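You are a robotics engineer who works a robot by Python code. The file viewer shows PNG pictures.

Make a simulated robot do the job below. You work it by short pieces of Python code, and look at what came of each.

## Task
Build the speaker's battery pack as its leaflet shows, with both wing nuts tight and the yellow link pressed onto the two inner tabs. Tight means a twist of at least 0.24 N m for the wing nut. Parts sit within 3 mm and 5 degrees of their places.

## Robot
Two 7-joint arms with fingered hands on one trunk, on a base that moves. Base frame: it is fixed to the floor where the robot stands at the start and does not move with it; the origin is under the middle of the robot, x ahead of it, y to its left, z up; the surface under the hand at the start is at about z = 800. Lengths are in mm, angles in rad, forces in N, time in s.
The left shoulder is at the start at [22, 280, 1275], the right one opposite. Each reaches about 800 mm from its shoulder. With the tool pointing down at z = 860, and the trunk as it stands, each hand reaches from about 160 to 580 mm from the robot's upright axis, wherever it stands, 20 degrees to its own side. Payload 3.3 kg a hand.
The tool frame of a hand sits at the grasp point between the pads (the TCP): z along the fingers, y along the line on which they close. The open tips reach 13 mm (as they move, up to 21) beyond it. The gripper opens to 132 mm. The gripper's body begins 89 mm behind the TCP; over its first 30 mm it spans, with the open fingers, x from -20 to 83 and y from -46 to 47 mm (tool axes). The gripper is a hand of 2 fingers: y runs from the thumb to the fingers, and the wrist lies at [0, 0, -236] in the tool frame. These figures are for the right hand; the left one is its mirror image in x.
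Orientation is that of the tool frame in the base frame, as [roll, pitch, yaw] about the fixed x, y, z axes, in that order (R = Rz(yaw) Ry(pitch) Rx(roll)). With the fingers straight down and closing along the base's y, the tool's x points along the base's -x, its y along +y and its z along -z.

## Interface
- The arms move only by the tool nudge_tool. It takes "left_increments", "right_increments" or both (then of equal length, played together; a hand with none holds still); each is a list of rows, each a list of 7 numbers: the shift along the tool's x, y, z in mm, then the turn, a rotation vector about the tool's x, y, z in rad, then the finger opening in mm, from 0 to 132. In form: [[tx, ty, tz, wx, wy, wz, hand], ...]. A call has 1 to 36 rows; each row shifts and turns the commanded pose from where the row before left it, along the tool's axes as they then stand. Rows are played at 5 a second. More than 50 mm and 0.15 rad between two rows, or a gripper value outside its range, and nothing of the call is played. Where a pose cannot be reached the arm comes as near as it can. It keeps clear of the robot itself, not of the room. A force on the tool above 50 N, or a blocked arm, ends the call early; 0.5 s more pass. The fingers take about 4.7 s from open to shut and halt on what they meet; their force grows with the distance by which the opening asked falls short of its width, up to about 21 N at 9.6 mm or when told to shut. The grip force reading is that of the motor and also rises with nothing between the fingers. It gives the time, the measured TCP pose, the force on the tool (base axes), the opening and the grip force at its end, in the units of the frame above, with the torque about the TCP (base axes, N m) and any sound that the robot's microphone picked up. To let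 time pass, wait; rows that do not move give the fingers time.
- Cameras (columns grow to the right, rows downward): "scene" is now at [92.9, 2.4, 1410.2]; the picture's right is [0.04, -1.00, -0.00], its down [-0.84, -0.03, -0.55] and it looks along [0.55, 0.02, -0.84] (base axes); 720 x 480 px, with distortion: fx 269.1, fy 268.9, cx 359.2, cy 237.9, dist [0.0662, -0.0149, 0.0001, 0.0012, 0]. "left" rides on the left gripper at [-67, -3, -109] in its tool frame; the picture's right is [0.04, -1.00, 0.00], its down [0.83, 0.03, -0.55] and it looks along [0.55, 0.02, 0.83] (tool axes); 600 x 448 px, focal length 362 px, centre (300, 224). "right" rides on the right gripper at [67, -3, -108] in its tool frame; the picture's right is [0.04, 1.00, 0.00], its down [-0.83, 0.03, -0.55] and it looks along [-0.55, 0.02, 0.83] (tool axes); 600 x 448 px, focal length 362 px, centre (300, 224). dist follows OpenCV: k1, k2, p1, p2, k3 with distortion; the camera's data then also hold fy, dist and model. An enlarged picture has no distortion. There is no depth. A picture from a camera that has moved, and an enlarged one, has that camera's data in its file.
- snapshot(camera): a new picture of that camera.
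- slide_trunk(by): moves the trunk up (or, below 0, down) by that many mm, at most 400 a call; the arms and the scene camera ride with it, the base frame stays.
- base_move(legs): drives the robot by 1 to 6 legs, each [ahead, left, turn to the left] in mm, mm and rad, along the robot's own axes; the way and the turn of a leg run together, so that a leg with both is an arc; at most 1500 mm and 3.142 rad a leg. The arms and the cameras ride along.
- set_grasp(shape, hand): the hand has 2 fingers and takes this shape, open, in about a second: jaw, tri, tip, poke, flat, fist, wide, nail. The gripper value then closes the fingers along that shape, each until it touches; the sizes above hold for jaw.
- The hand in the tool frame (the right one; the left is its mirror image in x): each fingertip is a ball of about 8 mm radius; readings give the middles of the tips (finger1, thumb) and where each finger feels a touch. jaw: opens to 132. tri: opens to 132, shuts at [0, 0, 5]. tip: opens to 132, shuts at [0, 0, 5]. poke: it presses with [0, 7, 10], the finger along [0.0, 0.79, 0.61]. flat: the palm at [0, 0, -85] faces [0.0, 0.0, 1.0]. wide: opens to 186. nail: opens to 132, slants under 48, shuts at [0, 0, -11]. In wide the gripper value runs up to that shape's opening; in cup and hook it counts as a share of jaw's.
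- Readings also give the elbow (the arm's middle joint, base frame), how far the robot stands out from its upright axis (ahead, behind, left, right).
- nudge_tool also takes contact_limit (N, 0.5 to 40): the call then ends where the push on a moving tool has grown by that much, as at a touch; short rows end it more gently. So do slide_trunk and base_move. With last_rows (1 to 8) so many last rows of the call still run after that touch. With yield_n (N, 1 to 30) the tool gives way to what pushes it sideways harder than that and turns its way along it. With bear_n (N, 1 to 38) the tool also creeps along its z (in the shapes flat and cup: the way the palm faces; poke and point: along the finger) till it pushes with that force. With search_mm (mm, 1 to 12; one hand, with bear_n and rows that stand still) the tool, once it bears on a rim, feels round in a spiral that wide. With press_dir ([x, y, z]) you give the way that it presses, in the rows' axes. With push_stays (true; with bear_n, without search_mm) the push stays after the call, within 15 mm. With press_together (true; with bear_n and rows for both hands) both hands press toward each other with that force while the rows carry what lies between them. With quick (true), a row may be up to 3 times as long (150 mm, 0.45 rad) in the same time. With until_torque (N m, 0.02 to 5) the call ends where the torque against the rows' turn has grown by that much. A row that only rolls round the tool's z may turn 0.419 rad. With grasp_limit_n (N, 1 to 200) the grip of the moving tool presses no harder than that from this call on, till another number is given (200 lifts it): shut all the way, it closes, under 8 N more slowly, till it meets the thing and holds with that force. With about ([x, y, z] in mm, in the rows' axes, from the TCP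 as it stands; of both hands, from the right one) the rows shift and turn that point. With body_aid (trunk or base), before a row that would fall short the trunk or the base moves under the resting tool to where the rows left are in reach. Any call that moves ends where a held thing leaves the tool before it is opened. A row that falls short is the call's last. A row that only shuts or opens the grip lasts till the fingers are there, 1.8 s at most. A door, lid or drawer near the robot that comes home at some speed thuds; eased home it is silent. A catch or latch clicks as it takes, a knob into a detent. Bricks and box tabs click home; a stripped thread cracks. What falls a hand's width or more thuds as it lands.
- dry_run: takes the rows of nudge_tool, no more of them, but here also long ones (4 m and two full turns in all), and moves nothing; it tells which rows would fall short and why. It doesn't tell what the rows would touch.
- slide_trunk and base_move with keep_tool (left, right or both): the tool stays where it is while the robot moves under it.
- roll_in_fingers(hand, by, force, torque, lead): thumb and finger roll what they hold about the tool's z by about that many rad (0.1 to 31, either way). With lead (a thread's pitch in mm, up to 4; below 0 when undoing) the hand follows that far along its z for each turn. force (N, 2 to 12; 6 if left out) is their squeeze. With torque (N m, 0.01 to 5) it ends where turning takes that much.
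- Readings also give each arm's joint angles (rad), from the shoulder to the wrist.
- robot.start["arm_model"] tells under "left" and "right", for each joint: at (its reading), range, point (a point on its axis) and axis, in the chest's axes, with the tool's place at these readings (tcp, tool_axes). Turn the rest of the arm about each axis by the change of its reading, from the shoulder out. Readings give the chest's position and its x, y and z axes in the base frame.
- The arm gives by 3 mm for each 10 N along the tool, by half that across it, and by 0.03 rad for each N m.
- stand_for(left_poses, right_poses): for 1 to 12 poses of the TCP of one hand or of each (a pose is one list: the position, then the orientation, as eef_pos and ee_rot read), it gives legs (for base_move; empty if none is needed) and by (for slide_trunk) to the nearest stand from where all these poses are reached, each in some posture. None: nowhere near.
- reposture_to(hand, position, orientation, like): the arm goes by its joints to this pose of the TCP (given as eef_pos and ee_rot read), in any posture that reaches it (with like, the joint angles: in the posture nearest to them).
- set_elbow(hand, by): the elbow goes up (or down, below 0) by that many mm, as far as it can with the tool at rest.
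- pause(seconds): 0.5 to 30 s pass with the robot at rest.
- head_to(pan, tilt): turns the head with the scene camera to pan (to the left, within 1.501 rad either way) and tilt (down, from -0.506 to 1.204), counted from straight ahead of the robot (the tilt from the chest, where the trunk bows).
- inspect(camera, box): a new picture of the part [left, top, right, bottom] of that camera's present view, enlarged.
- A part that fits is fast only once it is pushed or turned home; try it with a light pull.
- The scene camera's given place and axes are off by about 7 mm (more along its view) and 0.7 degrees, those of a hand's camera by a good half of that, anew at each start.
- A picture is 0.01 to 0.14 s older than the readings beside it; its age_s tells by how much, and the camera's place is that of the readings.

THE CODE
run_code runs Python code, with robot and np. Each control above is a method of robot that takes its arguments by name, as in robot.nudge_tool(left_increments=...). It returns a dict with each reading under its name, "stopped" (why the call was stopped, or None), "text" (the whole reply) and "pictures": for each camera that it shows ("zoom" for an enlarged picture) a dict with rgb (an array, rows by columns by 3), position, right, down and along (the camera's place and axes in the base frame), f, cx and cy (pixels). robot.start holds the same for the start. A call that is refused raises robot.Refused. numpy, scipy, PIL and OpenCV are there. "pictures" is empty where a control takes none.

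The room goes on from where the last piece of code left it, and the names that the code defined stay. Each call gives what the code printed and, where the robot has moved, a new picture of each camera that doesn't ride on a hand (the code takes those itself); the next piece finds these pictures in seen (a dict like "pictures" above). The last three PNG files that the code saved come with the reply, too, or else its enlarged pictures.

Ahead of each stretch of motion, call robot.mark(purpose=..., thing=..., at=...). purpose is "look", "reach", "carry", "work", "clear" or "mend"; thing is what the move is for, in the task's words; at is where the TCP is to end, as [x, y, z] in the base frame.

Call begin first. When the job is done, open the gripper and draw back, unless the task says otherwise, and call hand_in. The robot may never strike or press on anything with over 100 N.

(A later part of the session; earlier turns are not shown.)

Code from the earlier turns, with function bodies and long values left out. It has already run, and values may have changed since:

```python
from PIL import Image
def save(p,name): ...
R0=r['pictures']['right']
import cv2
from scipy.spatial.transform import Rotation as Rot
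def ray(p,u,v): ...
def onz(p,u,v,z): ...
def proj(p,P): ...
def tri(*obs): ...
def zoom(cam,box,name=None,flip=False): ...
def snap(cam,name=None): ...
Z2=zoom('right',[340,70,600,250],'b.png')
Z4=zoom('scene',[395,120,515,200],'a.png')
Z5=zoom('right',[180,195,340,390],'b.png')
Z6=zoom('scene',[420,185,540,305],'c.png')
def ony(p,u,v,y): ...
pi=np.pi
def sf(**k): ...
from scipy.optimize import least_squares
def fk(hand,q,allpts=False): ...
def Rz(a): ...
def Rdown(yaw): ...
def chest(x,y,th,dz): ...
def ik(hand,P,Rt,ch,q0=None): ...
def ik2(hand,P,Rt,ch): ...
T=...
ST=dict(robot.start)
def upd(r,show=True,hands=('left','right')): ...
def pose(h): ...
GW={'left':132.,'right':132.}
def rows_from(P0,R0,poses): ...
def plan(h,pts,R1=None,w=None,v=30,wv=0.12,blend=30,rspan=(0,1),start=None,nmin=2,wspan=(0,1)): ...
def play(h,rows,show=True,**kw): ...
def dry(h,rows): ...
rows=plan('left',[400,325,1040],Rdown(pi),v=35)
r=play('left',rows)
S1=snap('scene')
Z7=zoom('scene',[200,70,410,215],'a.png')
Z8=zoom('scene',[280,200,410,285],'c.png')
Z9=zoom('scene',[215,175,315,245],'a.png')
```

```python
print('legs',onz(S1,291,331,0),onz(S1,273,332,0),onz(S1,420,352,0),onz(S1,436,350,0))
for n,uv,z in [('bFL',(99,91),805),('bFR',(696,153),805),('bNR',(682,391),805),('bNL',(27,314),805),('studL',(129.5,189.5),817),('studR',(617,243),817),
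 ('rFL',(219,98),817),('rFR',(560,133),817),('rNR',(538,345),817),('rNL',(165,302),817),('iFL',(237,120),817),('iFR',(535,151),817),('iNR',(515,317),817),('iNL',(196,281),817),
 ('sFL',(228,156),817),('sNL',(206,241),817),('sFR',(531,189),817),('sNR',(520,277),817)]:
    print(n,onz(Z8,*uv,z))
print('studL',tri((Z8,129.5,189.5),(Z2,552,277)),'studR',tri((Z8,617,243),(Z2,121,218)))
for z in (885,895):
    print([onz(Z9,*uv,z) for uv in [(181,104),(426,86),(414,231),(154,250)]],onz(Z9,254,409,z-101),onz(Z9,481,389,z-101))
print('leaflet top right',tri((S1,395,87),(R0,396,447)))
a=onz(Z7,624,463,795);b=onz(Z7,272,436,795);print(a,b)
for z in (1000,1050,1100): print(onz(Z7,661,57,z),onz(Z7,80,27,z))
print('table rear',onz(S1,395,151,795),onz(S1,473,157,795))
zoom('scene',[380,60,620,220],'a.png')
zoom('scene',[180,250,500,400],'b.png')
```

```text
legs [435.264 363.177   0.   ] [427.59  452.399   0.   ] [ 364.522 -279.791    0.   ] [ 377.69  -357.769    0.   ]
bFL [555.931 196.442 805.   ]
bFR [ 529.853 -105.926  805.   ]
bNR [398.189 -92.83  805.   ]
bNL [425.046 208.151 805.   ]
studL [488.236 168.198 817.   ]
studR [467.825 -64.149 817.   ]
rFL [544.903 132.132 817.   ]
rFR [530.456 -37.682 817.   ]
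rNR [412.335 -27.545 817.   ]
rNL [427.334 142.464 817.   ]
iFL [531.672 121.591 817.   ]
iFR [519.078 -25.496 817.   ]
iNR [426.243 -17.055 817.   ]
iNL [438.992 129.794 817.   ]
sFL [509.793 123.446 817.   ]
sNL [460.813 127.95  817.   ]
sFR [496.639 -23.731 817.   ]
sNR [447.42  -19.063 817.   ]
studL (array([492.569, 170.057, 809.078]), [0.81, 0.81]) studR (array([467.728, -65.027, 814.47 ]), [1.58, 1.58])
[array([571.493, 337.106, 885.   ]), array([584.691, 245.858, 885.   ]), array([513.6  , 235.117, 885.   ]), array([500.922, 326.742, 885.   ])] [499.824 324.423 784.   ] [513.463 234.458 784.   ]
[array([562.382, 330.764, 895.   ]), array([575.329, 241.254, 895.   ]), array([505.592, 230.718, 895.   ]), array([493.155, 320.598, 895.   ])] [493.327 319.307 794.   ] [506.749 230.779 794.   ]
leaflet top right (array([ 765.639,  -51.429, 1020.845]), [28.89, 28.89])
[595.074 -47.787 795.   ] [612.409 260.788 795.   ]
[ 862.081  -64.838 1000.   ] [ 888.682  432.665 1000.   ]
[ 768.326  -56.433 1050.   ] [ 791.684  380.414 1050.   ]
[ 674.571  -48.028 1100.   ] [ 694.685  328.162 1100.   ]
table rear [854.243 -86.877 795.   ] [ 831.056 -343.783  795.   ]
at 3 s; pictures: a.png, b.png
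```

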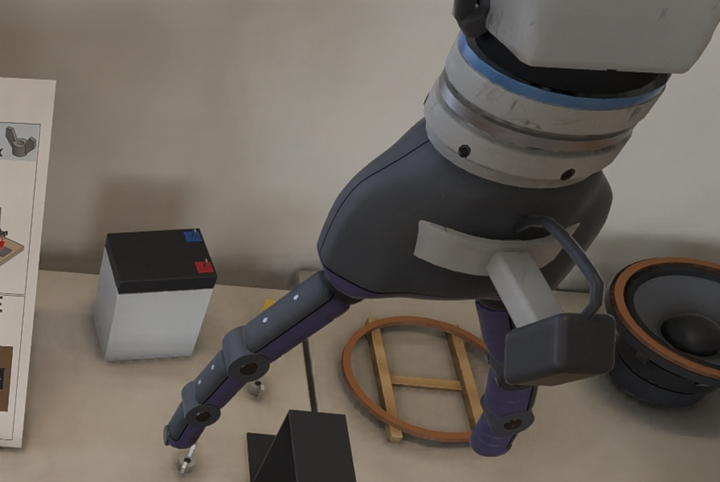

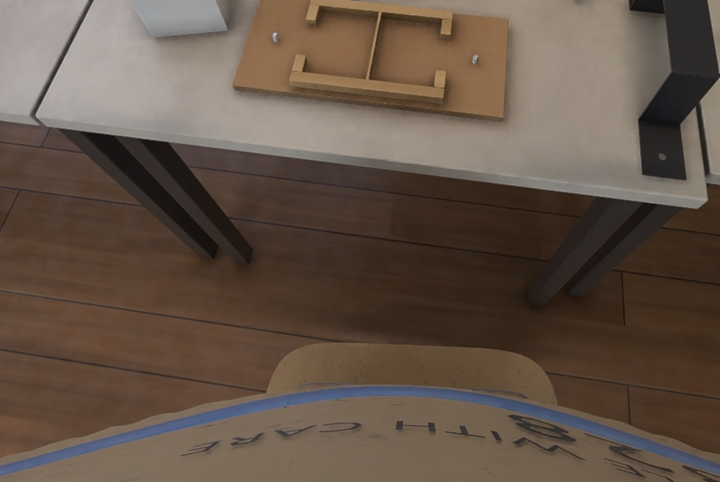

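```python
Zb=zoom('scene',[180,250,500,400])
stand=(185,70,.17,-130)
for uv in [(268,392),(280,362),(310,345),(400,346),(510,351),(545,375)]:
    P=onz(Zb,*uv,170);print(P,np.array([stand[0],stand[1],0])+Rz(stand[2])@P)
print('leg',onz(Zb,250,263,0),onz(Zb,236,263,0),onz(Zb,252,250,0),onz(Zb,528,303,0))
T[0]=('left','batL',[535,281,875],pi+.15);T[2]=('right','batR0',[758,-175,875],0.1)
for stand in [(185,70,.17,-130),(185,80,.17,-130),(185,80,.2,-110)]:
    ch=chest(*stand);print(stand)
    for h,n,P,yaw in T:
        q,e=ik2(h,P,Rdown(yaw),ch);print('  ',n,round(e,1),q)
```

```text
[165.648 241.875 170.   ] [307.339 336.413 170.   ]
[213.327 227.907 170.   ] [356.694 330.713 170.   ]
[243.134 177.534 170.   ] [394.593 286.109 170.   ]
[248.357  13.898 170.   ] [427.425 125.715 170.   ]
[ 248.518 -185.446  170.   ] [461.31  -70.727 170.   ]
[ 212.524 -245.525  170.   ] [ 435.999 -136.03   170.   ]
leg [422.046 354.301   0.   ] [420.744 385.261   0.   ] [450.299 354.807   0.   ] [ 364.474 -254.874    0.   ]
(185, 70, 0.17, -130)
   batL 0.0 [ 1.887  0.267 -1.882  1.723 -1.301  0.257 -1.717]
   pocketLup 0.0 [ 1.979 -0.278 -1.643  1.491 -1.416  0.396  0.045]
   batR0 0.0 [ 1.883  0.239 -2.516  0.824 -1.066  0.789 -2.421]
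   batR 0.0 [ 1.821  0.282 -2.252  0.748 -1.309  0.602 -0.935]
   pocketR 0.0 [ 2.096  0.175 -1.754  2.125 -1.221  0.384  0.571]
   strap 13.8 [ 2.546  1.132 -2.516  2.463 -1.271  0.229  1.349]
   strapup 0.0 [ 2.216  0.086 -1.596  1.881 -1.385  0.61   0.444]
   strapdn 0.0 [ 1.976  0.049 -1.753  1.978 -1.264  0.299  0.539]
   nut2 0.0 [ 1.988  0.764 -2.473  1.543 -0.966  0.306  0.91 ]
   studL 2.1 [ 1.646 -0.351 -1.725  1.256 -1.416  0.112  0.211]
   studR 0.0 [ 1.918  0.335 -2.067  2.346 -1.08  -0.024  0.523]
   link 0.0 [ 1.754  0.484 -2.516  0.765 -1.002  0.704  0.589]
   linkto 0.0 [ 2.08   0.019 -1.673  2.09  -1.233  0.385  0.711]
(185, 80, 0.17, -130)
   batL 0.0 [ 1.884  0.239 -1.875  1.712 -1.301  0.26  -1.698]
   pocketLup 0.0 [ 1.984 -0.314 -1.646  1.445 -1.416  0.405  0.036]
   batR0 0.0 [ 1.885  0.26  -2.516  0.827 -1.071  0.784 -2.443]
   batR 0.0 [ 1.824  0.305 -2.253  0.755 -1.31   0.597 -0.952]
   pocketR 0.0 [ 2.111  0.207 -1.77   2.161 -1.204  0.383  0.573]
   strap 11.7 [ 2.569  1.187 -2.516  2.463 -1.324  0.228  1.307]
   strapup 0.0 [ 2.226  0.121 -1.604  1.924 -1.37   0.614  0.454]
   strapdn 0.0 [ 1.987  0.08  -1.765  2.019 -1.249  0.296  0.547]
   nut2 0.0 [ 1.995  0.782 -2.487  1.532 -0.964  0.312  0.882]
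   studL 0.0 [ 1.701 -0.329 -1.795  1.335 -1.341  0.172  0.27 ]
   studR 0.0 [ 1.931  0.366 -2.09   2.369 -1.07  -0.034  0.507]
   link 0.0 [ 1.741  0.491 -2.516  0.728 -1.015  0.718  0.549]
   linkto 0.0 [ 2.095  0.05  -1.686  2.132 -1.212  0.385  0.722]
(185, 80, 0.2, -110)
   batL 0.0 [ 1.84   0.192 -1.901  1.655 -1.271  0.23  -1.735]
   pocketLup 0.0 [ 1.925 -0.351 -1.66   1.406 -1.416  0.353 -0.   ]
   batR0 0.0 [ 1.888  0.337 -2.516  0.943 -1.001  0.708 -2.365]
   batR 0.0 [ 1.791  0.402 -2.165  0.851 -1.304  0.479 -0.915]
   pocketR 0.0 [ 2.079  0.218 -1.816  2.203 -1.174  0.314  0.617]
   strap 15.3 [ 2.503  1.265 -2.516  2.463 -1.352  0.148  1.288]
   strapup 0.0 [ 2.196  0.148 -1.636  1.996 -1.324  0.562  0.528]
   strapdn 0.0 [ 1.947  0.094 -1.805  2.052 -1.227  0.233  0.584]
   nut2 0.0 [ 1.959  0.831 -2.498  1.552 -0.933  0.263  0.888]
   studL 0.0 [ 1.648 -0.3   -1.818  1.355 -1.323  0.12   0.291]
   studR 0.0 [ 1.87   0.376 -2.13   2.372 -1.063 -0.116  0.518]
   link 0.0 [ 1.734  0.562 -2.516  0.818 -0.951  0.655  0.607]
   linkto 0.0 [ 2.059  0.055 -1.733  2.17  -1.186  0.318  0.768]
at 3 s; pictures: 032_zoom.png
```

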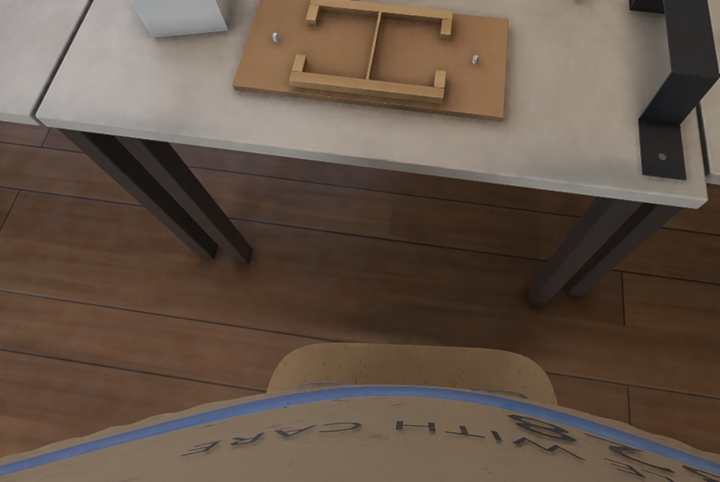

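```python
Zr1=zoom('right',[340,70,600,250]);Zr2=zoom('right',[240,280,345,390]);Zr3=zoom('right',[150,10,290,130]);Zr4=zoom('right',[160,180,300,290])
Zs4=zoom('scene',[395,120,515,200]);Zs6=zoom('scene',[420,185,540,305])
robot.mark(purpose='reach',thing='left battery',at=[398,324,1042])
r=upd(robot.base_move(legs=[[187,56,0.17]],keep_tool='left'))
print(r['robot x, y, heading'],r['chest position'])
L1=snap('left','a.png');R1=snap('right','b.png')
```

```text
t 7.9 stopped: None
  left [399.5, 323.3, 1042.3] [-3.14, 0.004, -3.139] F [-0.1, -0.2, 0.2] T [0.02, -0.01, 0.0] w 131.7 g 0.0 q [2.155, 0.55, -1.881, 2.477, -1.189, 0.295, -1.403]
  right [576.9, -39.3, 1098.2] [-3.141, 0.0, -2.97] F [0.7, -0.4, -0.7] T [0.0, 0.0, -0.01] w 131.9 g 0.0 q [2.262, 0.332, -2.018, 1.859, -1.194, 0.555, 1.489]
[181.3, 67.0, 0.173] [188.6, 70.7, 1273.4]
at 8 s; pictures: scene, a.png, b.png
```

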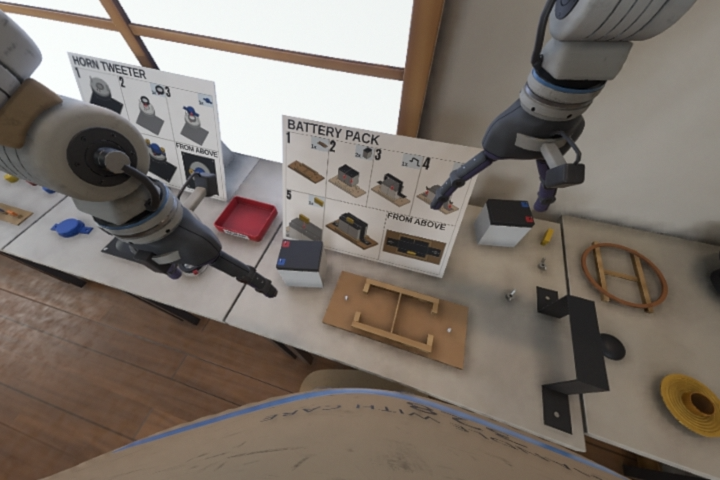

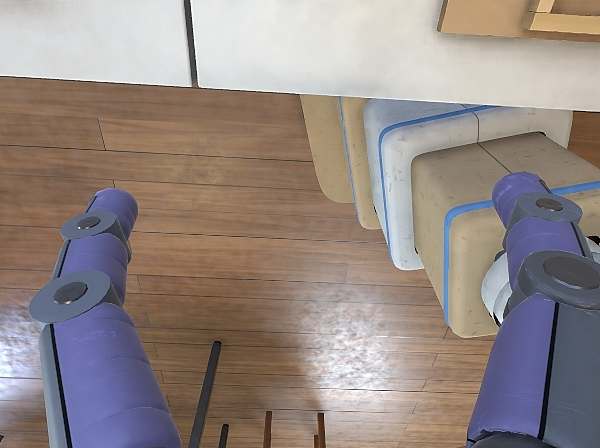

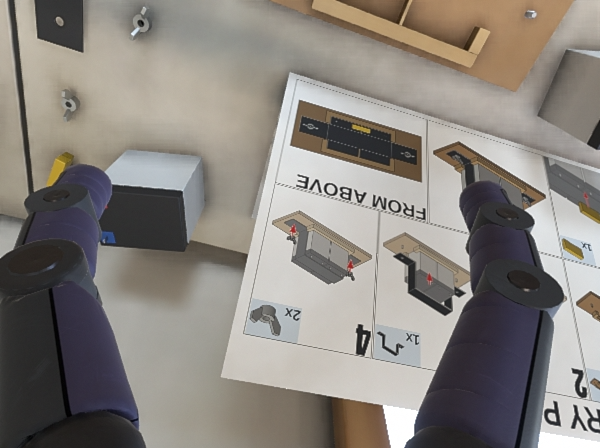

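```python
S2=snap('scene')
print('leaflet TR',tri((Z7,661,57),(R1,221,377)),'BR',tri((Z7,624,463),(R1,289,73)),'TL',tri((Z7,80,27),(S2,283,116)))
Y1=zoom('scene',[315,262,475,372],'a.png')
Y2=zoom('scene',[255,225,355,295],'b.png')
Y3=zoom('scene',[465,185,575,260],'c.png')
Y4=zoom('scene',[490,245,580,315]);Y5=zoom('scene',[500,280,640,440])
Q1=zoom('right',[20,0,170,125]);Q2=zoom('right',[420,0,600,160]);Q3=zoom('right',[40,140,220,260]);QL1=zoom('left',[430,0,600,100])
```

```text
leaflet TR (array([ 717.238,  -54.876, 1074.945]), [3.56, 3.56]) BR (array([588.995, -47.588, 802.352]), [0.43, 0.43]) TL (array([ 755.577,  359.364, 1068.807]), [1.41, 1.41])
at 8 s; pictures: a.png, b.png, c.png
```

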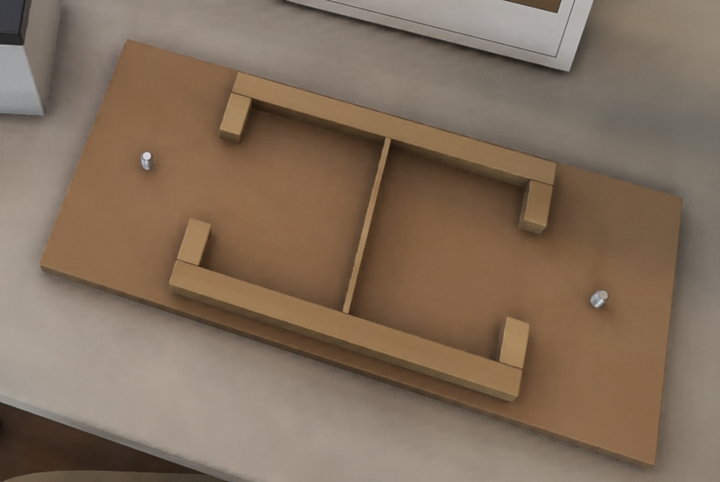

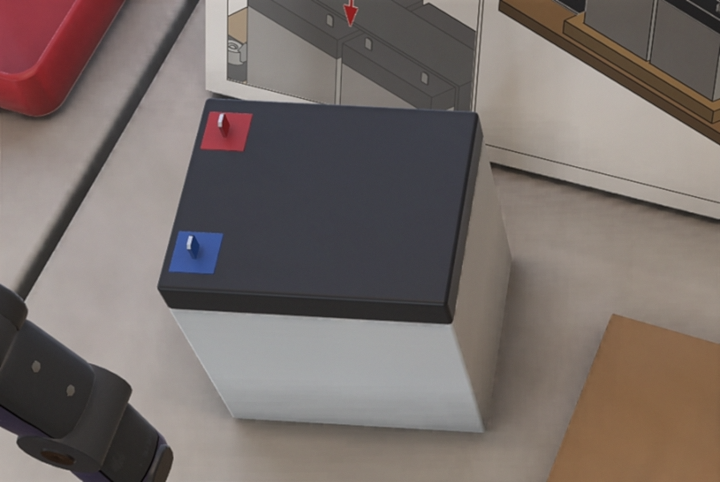

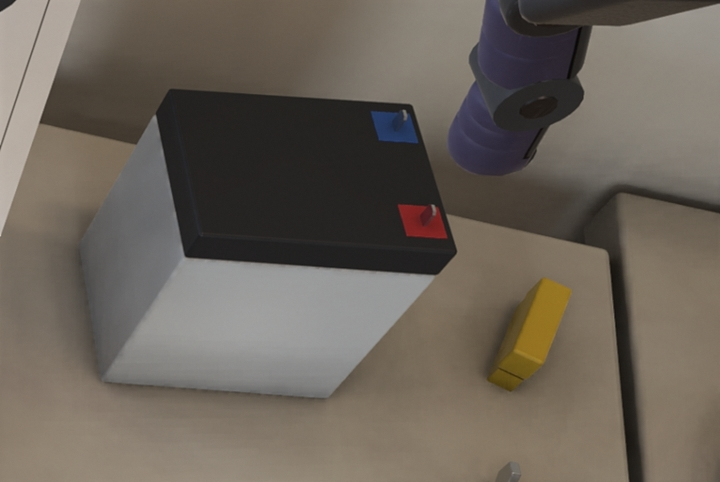

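```python
save(Y4,'a.png');save(Y5,'b.png');save(Q1,'c.png')
```

```text
at 8 s; pictures: a.png, b.png, c.png
```

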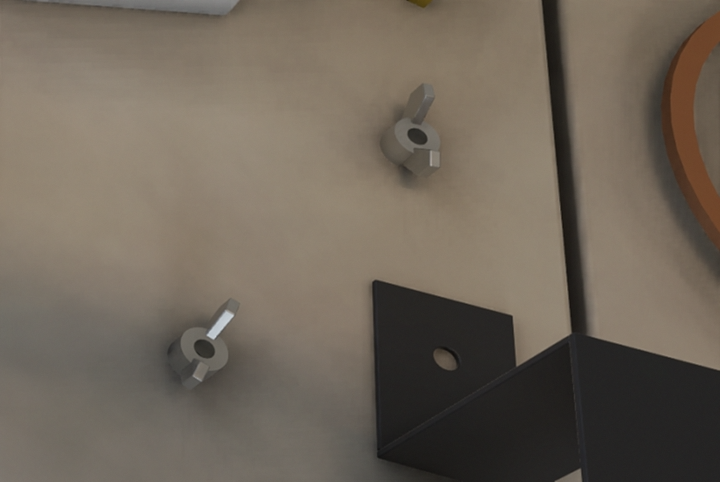

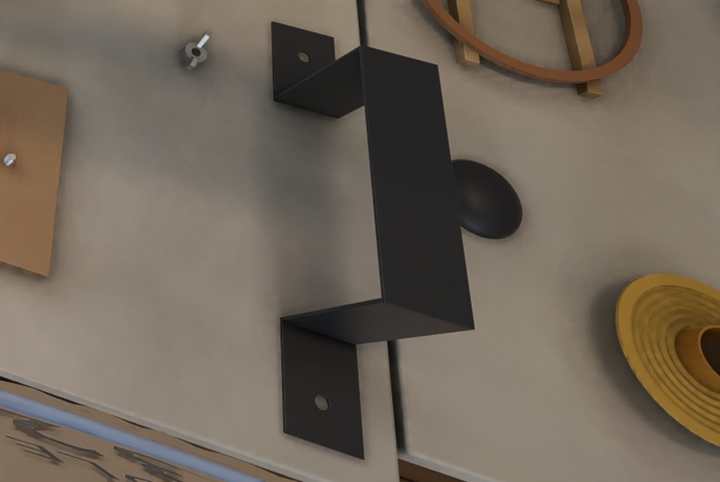

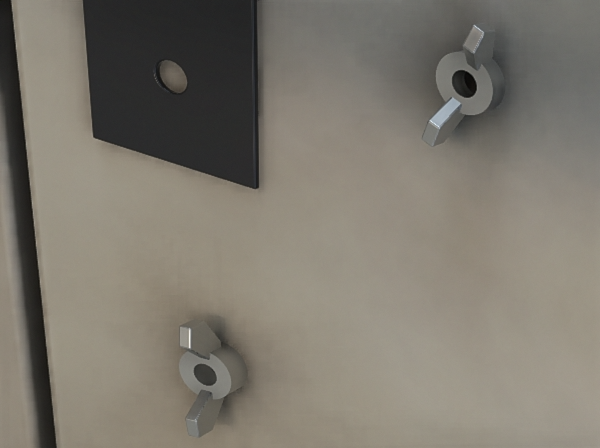

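```python
save(Q2,'a.png');save(Q3,'b.png');save(QL1,'c.png')
```

```text
at 8 s; pictures: a.png, b.png, c.png
```

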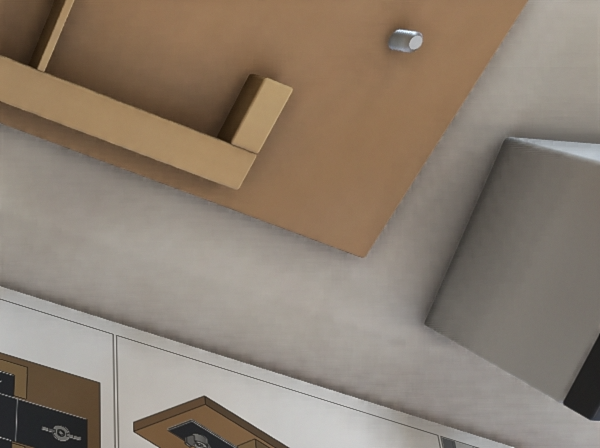

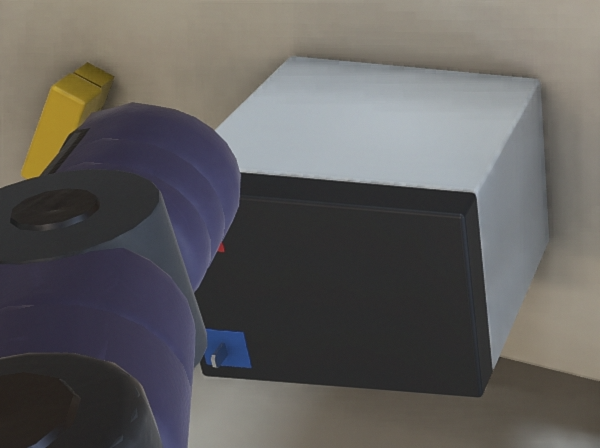

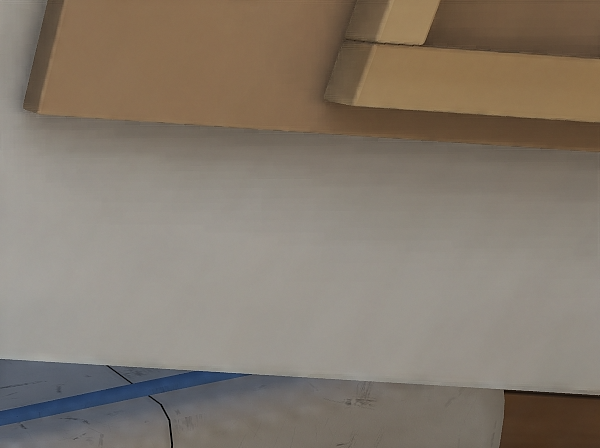

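```python
OBS=[]
def add(cam,p,sig=1.2,**pts):
    for n,uv in pts.items(): OBS.append((cam,p,n,np.array(uv,float),sig))
add('scene',Z8,bFL=(99,91),bFR=(696,153),bNR=(682,391),bNL=(27,314),studL=(129.5,189.5),studR=(617,243),rFL=(219,98),rFR=(560,133),rNR=(538,345),rNL=(165,302),iFL=(237,120),iFR=(535,151),iNR=(515,317),iNL=(196,281))
add('scene',Y1,bFL=(127,39),bFR=(683,198),bNR=(655,464),bNL=(40,266),studL=(146,156.5),studR=(602,295),rFL=(238,71),rFR=(556,163),rNR=(518,398),rNL=(168,285),iFL=(252,99),iFR=(529,180),iNR=(499,361),iNL=(198,267))
add('right',Z2,studR=(121.5,218.5),studL=(552.5,276.5),bFR=(25,311),bNR=(82,70),bFL=(532,373),rFR=(150,328),rNR=(224,114),rNL=(562,163),iNR=(238,144),iNL=(524,184))
add('right',Q2,studL=(414,42),bFL=(366,257),rFL=(238,190),iFL=(230,143))
add('left',QL1,bNL=(38,114),rNL=(351,105),iNL=(424,45))
add('scene',Z6,nut1=(198,115),holeN=(338,408),fNL=(303,441),fNR=(381,450),fFL=(275,79),tFL=(331,49),tFR=(405,55),tNL=(355,261),tNR=(439,267))
add('scene',Z4,nut2=(403,409),RbNL=(103,363),RbNR=(273,353),Rblue=(274,119),Rred=(297,179.5))
add('right',Z5,nut1=(339,70),nut2=(215,189),fFL=(238,114),tFL=(210,141),tFR=(117,132),RbNL=(435,227),RbNR=(305,232),Rblue=(317,412),Rred=(308,368.5))
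add('right',R0,0.8,holeN=(220,48),tNL=(224,120),tNR=(173,113),fNL=(243,27),fNR=(199,21))
add('scene',Y4,nut1=(204,349),nut2=(417,136),fFL=(375,280),fFR=(513,316),holeF=(446.5,358))
add('scene',Y5,holeN=(321.5,403),fNL=(284,432),fNR=(364,459),tFL=(363,45),tFR=(438,65),tNL=(384,300),tNR=(474,329))
add('scene',Y3,RbNL=(102,381),RbNR=(328,398),Rblue=(395,127.5),Rred=(422.5,221.5))
add('right',Q1,nut1=(464,84),nut2=(205,375),fFL=(256,188),fFR=(93,137),holeF=(170.5,77))
add('right',Q3,RbNL=(540,79),RbNR=(292,56))
add('scene',Z9,Lred=(200.5,127),Lblue=(185.5,219.5),LbNL=(254,409),LbNR=(481,389))
add('scene',Y2,Lred=(226.5,131.5),Lblue=(196,252.5),LbNL=(235,418),LbNR=(485,432))
add('right',Q2,LbNR=(505,138))
add('scene',Z7,lfTR=(661,57),lfTL=(80,27));add('right',R1,.8,lfTR=(221,377));add('scene',S2,.8,lfTL=(283,115.5))
CAL={c:np.zeros(6) for c in('scene','left','right')}
def cor(cam,p,c=None):
    c=CAL[cam] if c is None else c
    if '_M' not in p:
        M=np.array([p['right'],p['down'],p['along']],float).T;U,_,Vt=np.linalg.svd(M);p['_M']=U@Vt
    M=p['_M'];M2=M@cv2.Rodrigues(c[3:])[0];q=dict(p);del q['_M']
    q['position']=np.array(p['position'])+M@c[:3];q['right'],q['down'],q['along']=M2.T
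    return q
PT={}
FLAT=[['bFL','bFR','bNR','bNL'],['rFL','rFR','rNR','rNL','iFL','iFR','iNR','iNL'],['studL','studR'],['nut1','nut2'],['holeN','holeF','fNL','fNR','fFL','fFR'],['tFL','tFR','tNL','tNR'],['RbNL','RbNR','LbNL','LbNR'],['Lred','Lblue','Rred','Rblue']]
EXTRA=[]
def ba(show=True):
    names=sorted({o[2] for o in OBS if sum(x[2]==o[2] for x in OBS)>1})
    obs=[o for o in OBS if o[2] in names]
    for n in names:
        if n not in PT: PT[n]=tri(*[(cor(c,p),*uv) for c,p,m,uv,s in obs if m==n])[0]
    cams=list(CAL)
    views=sorted({(o[0],)+tuple(np.round(o[1]['position'],0)) for o in obs})
    pics={}
    for o in obs: pics.setdefault(id(o[1]),[]).append(o)
    nv=len(views)
    def f(x):
        C=dict(zip(cams,x[:18].reshape(3,6)));V=x[18:18+6*nv].reshape(-1,6);X=dict(zip(names,x[18+6*nv:].reshape(-1,3)))
        res=[]
        for os_ in pics.values():
            c,p=os_[0][:2];q=cor(c,p,C[c]+V[views.index((c,)+tuple(np.round(p['position'],0)))])
            res.append(((proj(q,np.array([X[o[2]] for o in os_]))-np.array([o[3] for o in os_]))/np.array([o[4] for o in os_])[:,None]).ravel())
        for c in cams:
            s=1 if c=='scene' else .55
            res.append(C[c]/(s*np.array([4,4,7,.008,.008,.008])))
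        res.append((V/np.array([.3,.3,.3,.001,.001,.001])).ravel())
        for g in FLAT:
            z=np.array([X[n][2] for n in g if n in X]);res.append((z-z.mean())/.4)
        for e in EXTRA: res.append(np.atleast_1d(e(X,C)))
        return np.concatenate(res)
    x0=np.r_[np.concatenate([CAL[c] for c in cams]),np.zeros(6*nv),np.concatenate([PT[n] for n in names])]
    s=least_squares(f,x0,x_scale='jac',loss='soft_l1',f_scale=2,max_nfev=30)
    sd=np.sqrt(np.diag(np.linalg.inv(s.jac.T@s.jac)))
    for i,c in enumerate(cams): CAL[c]=s.x[6*i:6*i+6];print(c,CAL[c][:3],np.degrees(CAL[c][3:]),'+-',sd[6*i:6*i+3],np.degrees(sd[6*i+3:6*i+6]))
    k=18+6*nv
    for i,n in enumerate(names):
        PT[n]=s.x[k+3*i:k+3*i+3]
        if show is True or (show and n in show): print(n,PT[n].round(1),sd[k+3*i:k+3*i+3].round(1))
    oo=[o for os_ in pics.values() for o in os_];e=s.fun[:2*len(oo)].reshape(-1,2)
    print('rms',np.sqrt((e**2).mean()),[(o[0],o[2],x.round(1)) for o,x in zip(oo,e) if np.abs(x).max()>2])
ba()
```

```text
scene [ 6.289 -3.253  7.692] [-0.28  -0.434  0.469] +- [2.042 2.05  2.599] [0.122 0.14  0.136]
left [-0.54   0.579  2.857] [-0.082 -0.049 -0.046] +- [1.788 1.918 2.724] [0.239 0.231 0.229]
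right [ 0.422 -0.264 -2.444] [-0.27   0.068 -0.046] +- [1.898 1.835 2.578] [0.13  0.128 0.131]
LbNL [494.4 315.5 796.2] [2.  1.9 2.9]
LbNR [507.4 227.8 796.1] [1.9 1.8 2.8]
Lblue [508.9 308.7 896.1] [2.  1.9 2.9]
Lred [552.5 315.1 896.1] [2.1 1.9 2.9]
RbNL [ 707.2 -132.1  796.3] [2.6 2.3 2.9]
RbNR [ 717.2 -220.3  796.2] [2.7 2.5 2.9]
Rblue [ 772.5 -204.7  896.1] [2.8 2.5 2.9]
Rred [ 729.1 -209.9  896.1] [2.7 2.4 2.8]
bFL [555.7 193.7 806.5] [2.  1.8 2.8]
bFR [ 527.1 -105.   806.4] [2.2 2.1 2.9]
bNL [426.8 205.6 806.3] [1.8 1.7 2.9]
bNR [398.3 -92.7 806.2] [2.  2.  2.9]
fFL [ 616.9 -260.3  796.5] [2.5 2.4 2.9]
fFR [ 612.9 -304.2  796.5] [2.6 2.5 2.9]
fNL [ 342.5 -233.7  796.4] [2.2 2.2 2.9]
fNR [ 338.6 -277.6  796.4] [2.2 2.3 2.9]
holeF [ 592.5 -280.3  796.5] [2.5 2.4 2.9]
holeN [ 363.  -257.9  796.4] [2.2 2.3 2.9]
iFL [529.5 118.7 820.3] [2.  1.8 2.7]
iFR [515.4 -25.9 820.3] [2.1 1.9 2.7]
iNL [438.7 127.1 820.1] [1.9 1.8 2.7]
iNR [425.1 -17.6 820.3] [1.9 1.9 2.7]
lfTL [ 761.5  356.1 1064.6] [10.7  6.2  6.4]
lfTR [ 746.8  -58.1 1055.8] [10.1  2.2  6.6]
nut1 [ 575.5 -197.8  804.5] [2.3 2.2 2.9]
nut2 [ 672.8 -277.4  804.5] [2.6 2.5 2.9]
rFL [543.  128.8 820.2] [2.  1.8 2.7]
rFR [526.9 -38.2 820.3] [2.1 2.  2.7]
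rNL [427.4 139.7 820.2] [1.8 1.7 2.7]
rNR [411.2 -27.7 820.3] [1.9 1.9 2.7]
studL [488.3 165.5 818.3] [1.9 1.8 2.8]
studR [466.2 -64.2 818.2] [2.1 1.9 2.8]
tFL [ 554.2 -254.1  899.9] [2.5 2.3 2.8]
tFR [ 550.5 -297.2  899.9] [2.5 2.4 2.8]
tNL [ 404.3 -239.3  899.8] [2.2 2.2 2.8]
tNR [ 400.4 -282.5  900. ] [2.2 2.3 2.8]
rms 0.44562808278000093 []
at 8 s; pictures: none, as the robot has not moved
```

```python
def intool(h,p,u,v,x,ps=None):
    P,R=ps or pose(h);o,d=ray(cor(h,p),u,v);o=R.T@(o-P);d=R.T@d
    return o+d*(x-o[0])/d[0]
for uv in [(57,196),(34,259),(507,213),(519,280)]: print(intool('right',R1,*uv,11))
robot.mark(purpose='reach',thing='left battery',at=[399,323,922])
r=upd(robot.slide_trunk(by=-120))
print(r['robot x, y, heading'],r['chest position'])
rows=plan('left',[535.5,277,925],Rdown(pi+0.146),w=120,v=25)
dry('left',rows)
```

```text
[ 11.    -73.974 -12.191]
[ 11.    -62.982 -42.069]
[ 11.     66.146 -12.56 ]
[ 11.     53.884 -44.048]
t 9.9 stopped: None
  left [400.5, 322.7, 921.6] [-3.14, 0.004, -3.139] F [-0.1, 0.6, -0.4] T [-0.02, 0.01, -0.02] w 131.7 g 0.0 q [1.944, 0.583, -1.564, 2.508, -1.456, 0.312, -1.367]
  right [575.7, -39.8, 978.5] [-3.141, 0.0, -2.972] F [0.1, -0.6, 0.5] T [0.0, 0.01, -0.02] w 131.9 g 0.0 q [2.121, 0.384, -1.751, 1.85, -1.456, 0.457, 1.45]
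[181.1, 66.9, 0.173] [193.4, 71.7, 1154.7]
8 rows; dry: every row is in reach
left fingertips at the last pose, as now bent (base frame): [[524.0, 351.0, 920.0], [546.0, 204.0, 920.0]]
at 10 s; pictures: scene
```

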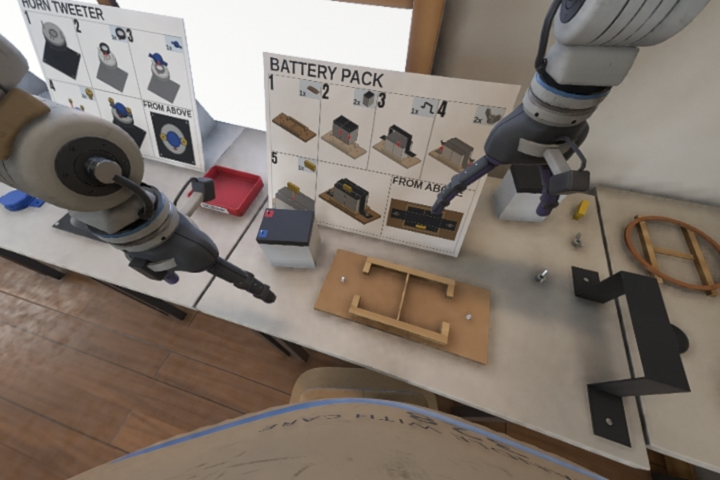

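```python
Y6=zoom('scene',[305,240,500,370])
robot.mark(purpose='reach',thing='left battery',at=[535.5,277,925])
r=play('left',rows)
L2=snap('left','a.png');save(Y6,'b.png')
Y7=zoom('scene',[200,130,380,280],'c.png')
```

```text
t 12.8 stopped: None
  > left joints allow a turn about the tool's z of: [1.396, -4.712]
  left [535.5, 277.8, 925.6] [-3.139, -0.004, -2.996] F [-0.2, -0.6, 0.6] T [-0.01, -0.02, 0.04] w 119.0 g 0.1 q [2.089, 0.255, -1.939, 1.784, -1.234, 0.403, -1.656]
at 13 s; pictures: scene, a.png, b.png, c.png
```

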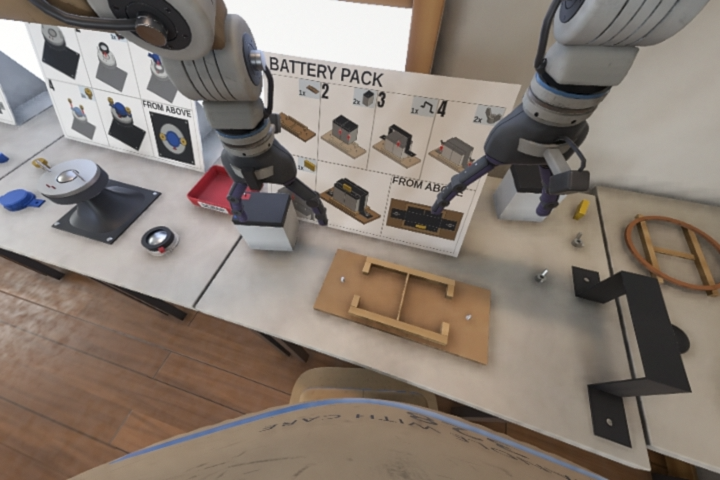

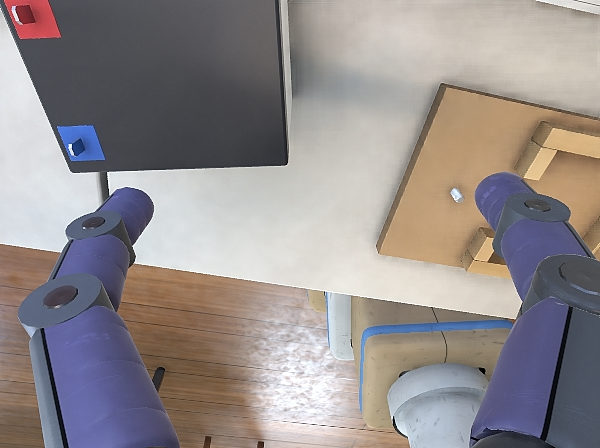

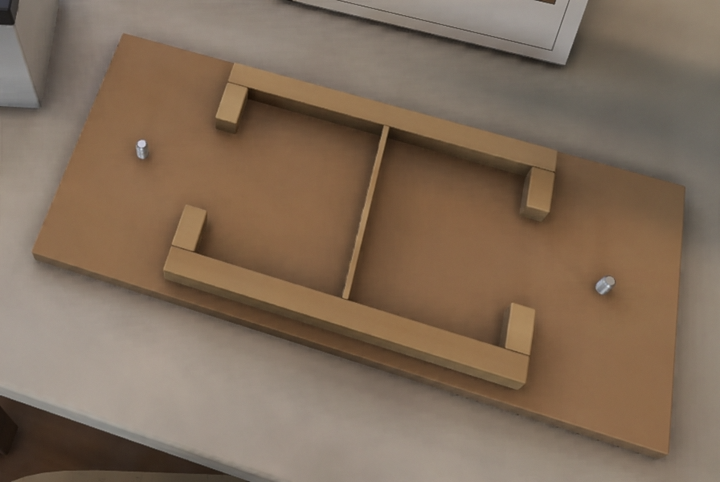

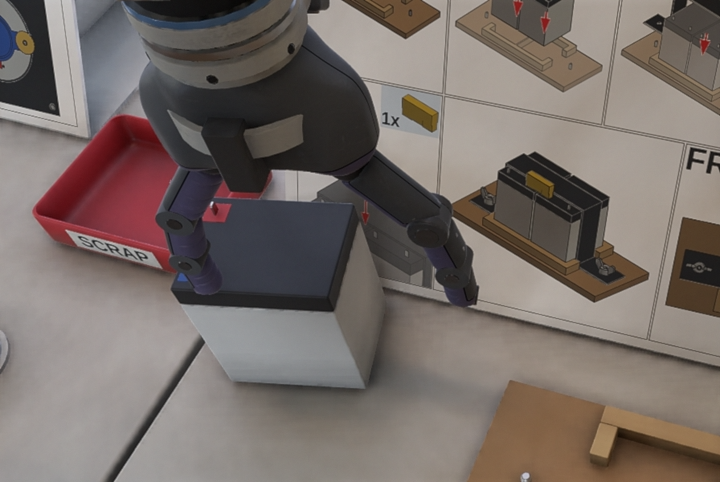

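```python
L2c=cor('left',L2);Y7c=cor('scene',Y7)
print('left cam',[onz(L2c,*uv,896).round(1) for uv in [(71,172),(288,165),(81,143)]])
print('scene',[onz(Y7c,*uv,796).round(1) for uv in [(232,381),(366,388)]],[onz(Y7c,*uv,896).round(1) for uv in [(171,289),(330,296),(354,203)]])
print('tray',onz(L2c,459,198,818),onz(L2c,379,254,806),onz(L2c,447,86,806),onz(Y7c,511,380,806))
L3=snap('left');print(np.abs(L3['rgb'].astype(int)-L2['rgb']).mean())
QL2=zoom('left',[0,0,300,200],'a.png');QL3=zoom('left',[360,70,600,290],'b.png');Y8=zoom('scene',[215,175,325,260],'c.png')
```

```text
left cam [array([524.9, 372.7, 896. ]), array([537.1, 284.8, 896. ]), array([538.1, 365.7, 896. ])]
scene [array([525. , 373.4, 796. ]), array([537.9, 285.5, 796. ])] [array([525.8, 373.1, 896. ]), array([539.2, 284.1, 896. ]), array([606.9, 294.8, 896. ])]
tray [488.957 166.511 818.   ] [426.752 205.139 806.   ] [556.416 193.584 806.   ] [557.383 192.434 806.   ]
2.6346850198412697
at 13 s; pictures: a.png, b.png, c.png
```

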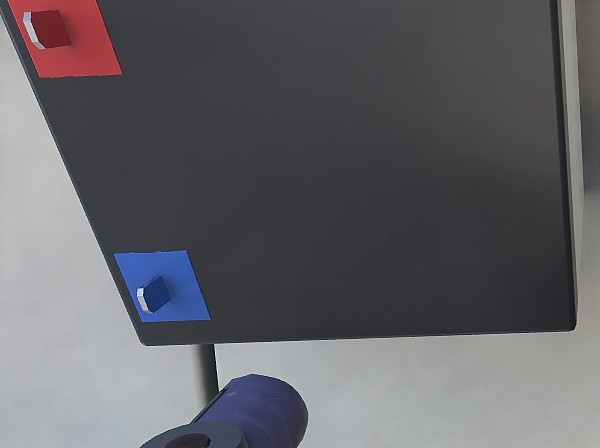

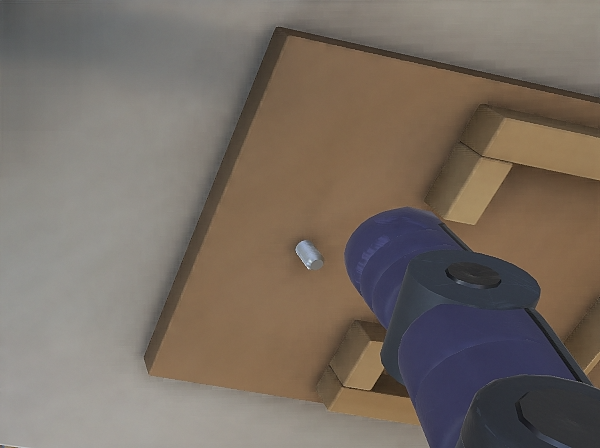

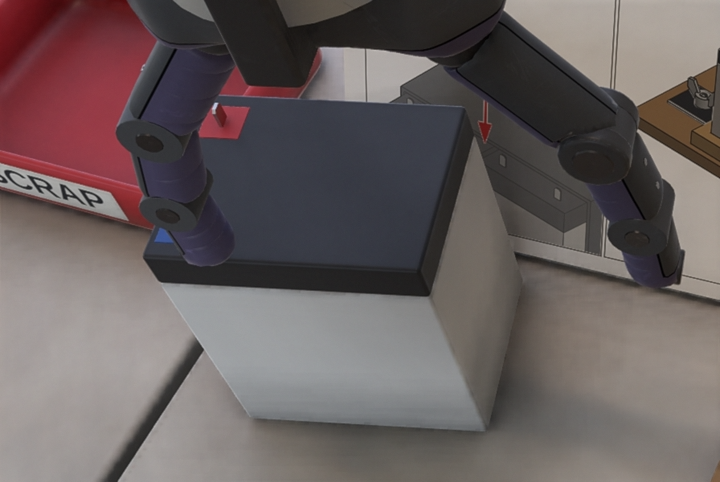

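```python
add('scene',Y6,bFL=(123,33),bFR=(685,186),bNR=(668,453),bNL=(33,253),studL=(141.5,144),studR=(609,281),rFL=(234,62),rFR=(557,151),rNR=(525,384),rNL=(163,269),iFL=(248,88),iFR=(530,167),iNR=(505,349),iNL=(194,252))
add('left',QL3,bFL=(289,34),bNL=(150,375),studL=(316,265),iFL=(512,164),rFL=(504,118),rNL=(328,411))
add('left',QL2,2,L2blue=(162,287),L2tNL=(141,346),L2tNR=(576,330))
add('scene',Y8,2,L2tNL=(142,259),L2tNR=(422,272))
FLAT[-1]+=['L2tNL','L2tNR']
ba(show=['studL','studR','iFL','iFR','iNL','iNR','L2tNL','L2tNR'])
q=cor('left',QL2);zt=PT['L2tNL'][2]
a=onz(q,141,346,zt);b=onz(q,576,330,zt);print(a,b,np.linalg.norm(a-b),np.arctan2(-(a-b)[0],(a-b)[1]))
print([onz(q,*uv,zt) for uv in [(114,254),(186,250),(211,319),(141,322),(39,77),(122,74)]])
```

```text
scene [ 5.615 -2.891  7.761] [-0.255 -0.372  0.496] +- [1.778 1.876 2.302] [0.104 0.122 0.121]
left [-0.247  0.34   2.083] [-0.087 -0.101 -0.051] +- [1.547 1.843 2.086] [0.18  0.187 0.151]
right [ 0.542 -0.32  -2.688] [-0.285  0.005 -0.006] +- [1.733 1.773 2.215] [0.119 0.114 0.119]
L2tNL [524.7 373.4 896. ] [1.6 1.6 2.3]
L2tNR [537.6 284.6 896. ] [1.6 1.5 2.3]
iFL [529.6 118.7 820.2] [1.7 1.6 2.3]
iFR [515.4 -26.  820.3] [1.8 1.8 2.3]
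iNL [439.1 126.9 820.2] [1.6 1.6 2.3]
iNR [425.  -17.9 820.4] [1.7 1.7 2.3]
studL [488.5 165.1 818.6] [1.6 1.6 2.3]
studR [466.1 -64.3 818.4] [1.8 1.8 2.3]
rms 0.4652845384518741 []
[524.729 373.293 895.95 ] [537.472 284.713 895.95 ] 89.49168031669407 0.1428731352939482
[array([544.097, 373.624, 895.95 ]), array([546.306, 359.827, 895.95 ]), array([532.327, 357.847, 895.95 ]), array([530.213, 371.976, 895.95 ]), array([574.038, 377.972, 895.95 ]), array([575.936, 364.062, 895.95 ])]
at 13 s; pictures: none, as the robot has not moved
```

```python
G=np.array([565.7,334.0,879])
rows=plan('left',[[G[0],G[1],925],G],Rdown(pi+0.143),w=108,v=20,blend=15,wspan=(.5,1))
d=dry('left',rows)
if 'every row' in d['text']:
    robot.mark(purpose='reach',thing='left battery',at=list(G))
    r=play('left',rows);print(r['left_fingertips'])
    L4=snap('left','a.png');zoom('scene',[190,140,350,270],'b.png')
```

```text
8 rows; dry: every row is in reach
left fingertips at the last pose, as now bent (base frame): [[555.0, 402.0, 874.0], [575.0, 267.0, 874.0]]
t 14.6 stopped: None
  > left joints allow a turn about the tool's z of: [1.222, -4.887]
  left [563.4, 335.3, 878.5] [3.137, 0.001, -2.996] F [0.1, -0.2, -0.3] T [0.01, 0.0, 0.01] w 107.4 g 0.0 q [1.991, 0.328, -2.068, 1.651, -1.18, 0.325, -1.874]
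[[0.4, 59.4, 5.7], [-0.4, -63.1, 5.3]]
at 15 s; pictures: scene, a.png, b.png
```

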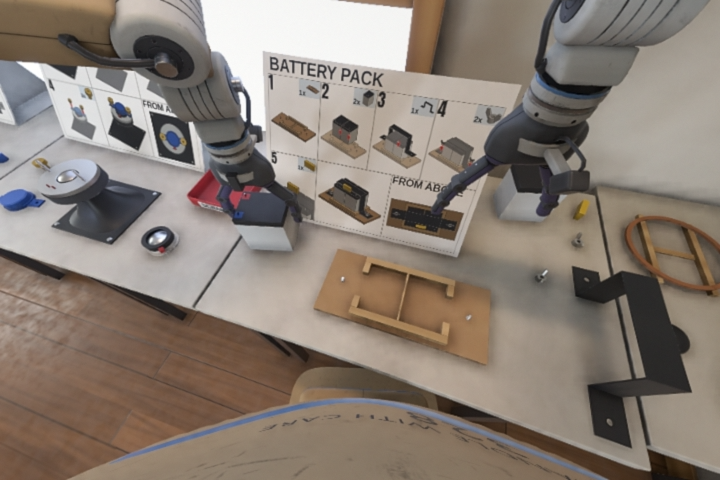

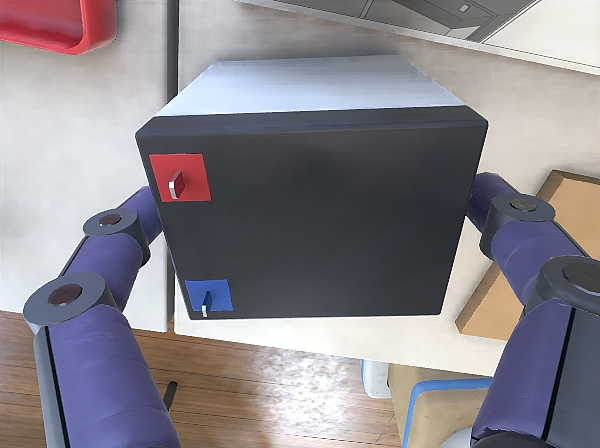

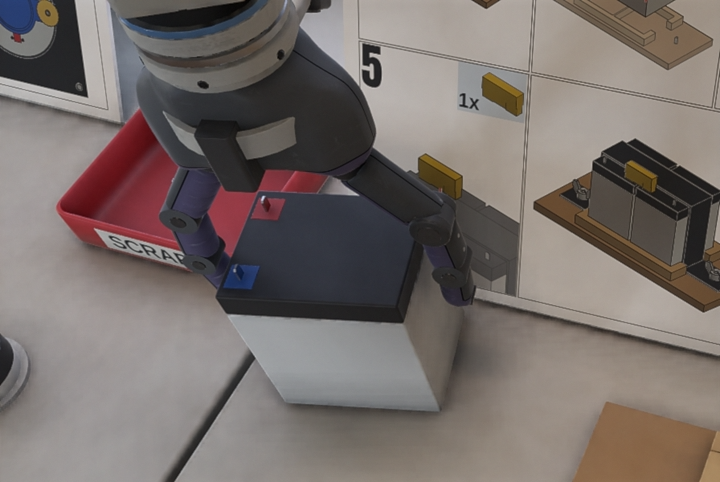

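```python
from scipy.ndimage import map_coordinates,gaussian_filter
def rect(x0,x1,y0,y1,z):
    c=[(x0,y0,z),(x1,y0,z),(x1,y1,z),(x0,y1,z)];return [(c[i],c[(i+1)%4]) for i in range(4)]
def circ(c,r,n=24,a0=0,a1=2*pi):
    a=np.linspace(a0,a1,n+1);p=[(c[0]+r*np.cos(t),c[1]+r*np.sin(t),c[2]) for t in a];return [(p[i],p[i+1]) for i in range(n)]
def fitpose(views,P,R,dof=(1,1,1,1,1,1),rng=(10,6,4,3),step=2.,thr=2.,prior=None):
    # views: list of (corrected picture, segments)
    dof=np.array(dof,bool);P=np.array(P,float);R=np.array(R);P00,R00=P.copy(),R.copy()
    ims=[gaussian_filter(np.asarray(p['rgb'],float),(.8,.8,0)) for p,_ in views]
    for k in rng:
        D=[]
        for (p,segs),im in zip(views,ims):
            X=[];Tn=[]
            for a,b in segs:
                a=np.array(a,float);b=np.array(b,float);L=np.linalg.norm(b-a);n=max(1,int(L/step))
                for t in (np.linspace(.1,.9,n) if n>1 else [.5]): X.append(a+t*(b-a));Tn.append((b-a)/L)
            X=np.array(X);Tn=np.array(Tn);uv=proj(p,X@R.T+P);t=proj(p,(X+.1*Tn)@R.T+P)-uv;t/=np.linalg.norm(t,axis=1)[:,None];nr=np.c_[-t[:,1],t[:,0]]
            s=np.arange(-k-1,k+1.01,.25);c=uv[:,None]+s[None,:,None]*nr[:,None]
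            H,W=im.shape[:2];ok=(c[...,0].min(1)>0)&(c[...,0].max(1)<W-1)&(c[...,1].min(1)>0)&(c[...,1].max(1)<H-1)
            v=np.stack([map_coordinates(im[...,j],[c[...,1]-.5,c[...,0]-.5],order=1,mode='nearest') for j in range(3)],-1)
            g=np.linalg.norm(v[:,8:]-v[:,:-8],axis=2)/2;i=g.argmax(1);ok&=(g.max(1)>thr)&(i>0)&(i<g.shape[1]-1)
            D.append((p,X[ok],(uv+s[4:-4][i][:,None]*nr)[ok],nr[ok]))
        def ap(x):
            d=np.zeros(6);d[dof]=x;return P+d[:3],Rot.from_rotvec(d[3:]).as_matrix()@R
        def f(x):
            Pn,Rn=ap(x);res=[((proj(p,X@Rn.T+Pn)-m)*nr).sum(1) for p,X,m,nr in D]
            if prior is not None: res.append(np.r_[Pn-P00,Rot.from_matrix(Rn@R00.T).as_rotvec()]/np.array(prior))
            return np.concatenate(res)
        s_=least_squares(f,np.zeros(dof.sum()),loss='cauchy',f_scale=max(.7,k/4),x_scale=np.array([1,1,1,.02,.02,.02])[dof]);P,R=ap(s_.x)
    print('fit',P.round(2),Rot.from_matrix(R).as_euler('xyz').round(4),'n',len(s_.fun),'med',np.median(np.abs(s_.fun)).round(2))
    return P,R
def draw(p,items,name,sc=2):
    im=cv2.resize(np.asarray(p['rgb']).astype(np.uint8),None,fx=sc,fy=sc,interpolation=cv2.INTER_CUBIC)
    for k,(segs,P,R) in enumerate(items):
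        for a,b in segs:
            u=(proj(p,np.array([a,b])@R.T+P)*sc-.5)*16
            if np.abs(u).max()<1e6: cv2.line(im,tuple(int(x) for x in u[0]),tuple(int(x) for x in u[1]),[(0,255,0),(255,0,255),(0,255,255)][k%3],1,cv2.LINE_AA,4)
    Image.fromarray(im).save(name)
PATCH=rect(-42,-28,15,29,.2)+rect(-42,-28,-29,-15,.2)
LID=rect(-44.8,44.8,-34.8,34.8,-.3)
L4c=cor('left',L4)
segs=PATCH+[LID[0],LID[1],LID[3],((-45,35,-14),(45,35,-14)),((-44.5,34.5,-101),(44.5,34.5,-101)),((-44.5,34.5,-101),(-44.5,34.5,-20)),((44.5,34.5,-101),(44.5,34.5,-20))]
Pb,Rb=fitpose([(L4c,segs)],[565.7,334,896],Rz(-pi/2+.143),dof=(1,1,1,0,0,1))
fitpose([(L4c,segs)],Pb,Rb,rng=(4,3))
draw(L4c,[(segs,Pb,Rb)],'a.png')
P,R=pose('left');print(R.T@(Pb-P))
```

```text
fit [565.03 331.87 895.16] [ 0.    0.   -1.43] n 334 med 0.27
fit [564.94 331.8  895.11] [ 0.002  0.002 -1.431] n 332 med 0.26
[ -1.137  -3.55  -16.678]
at 15 s; pictures: a.png
```

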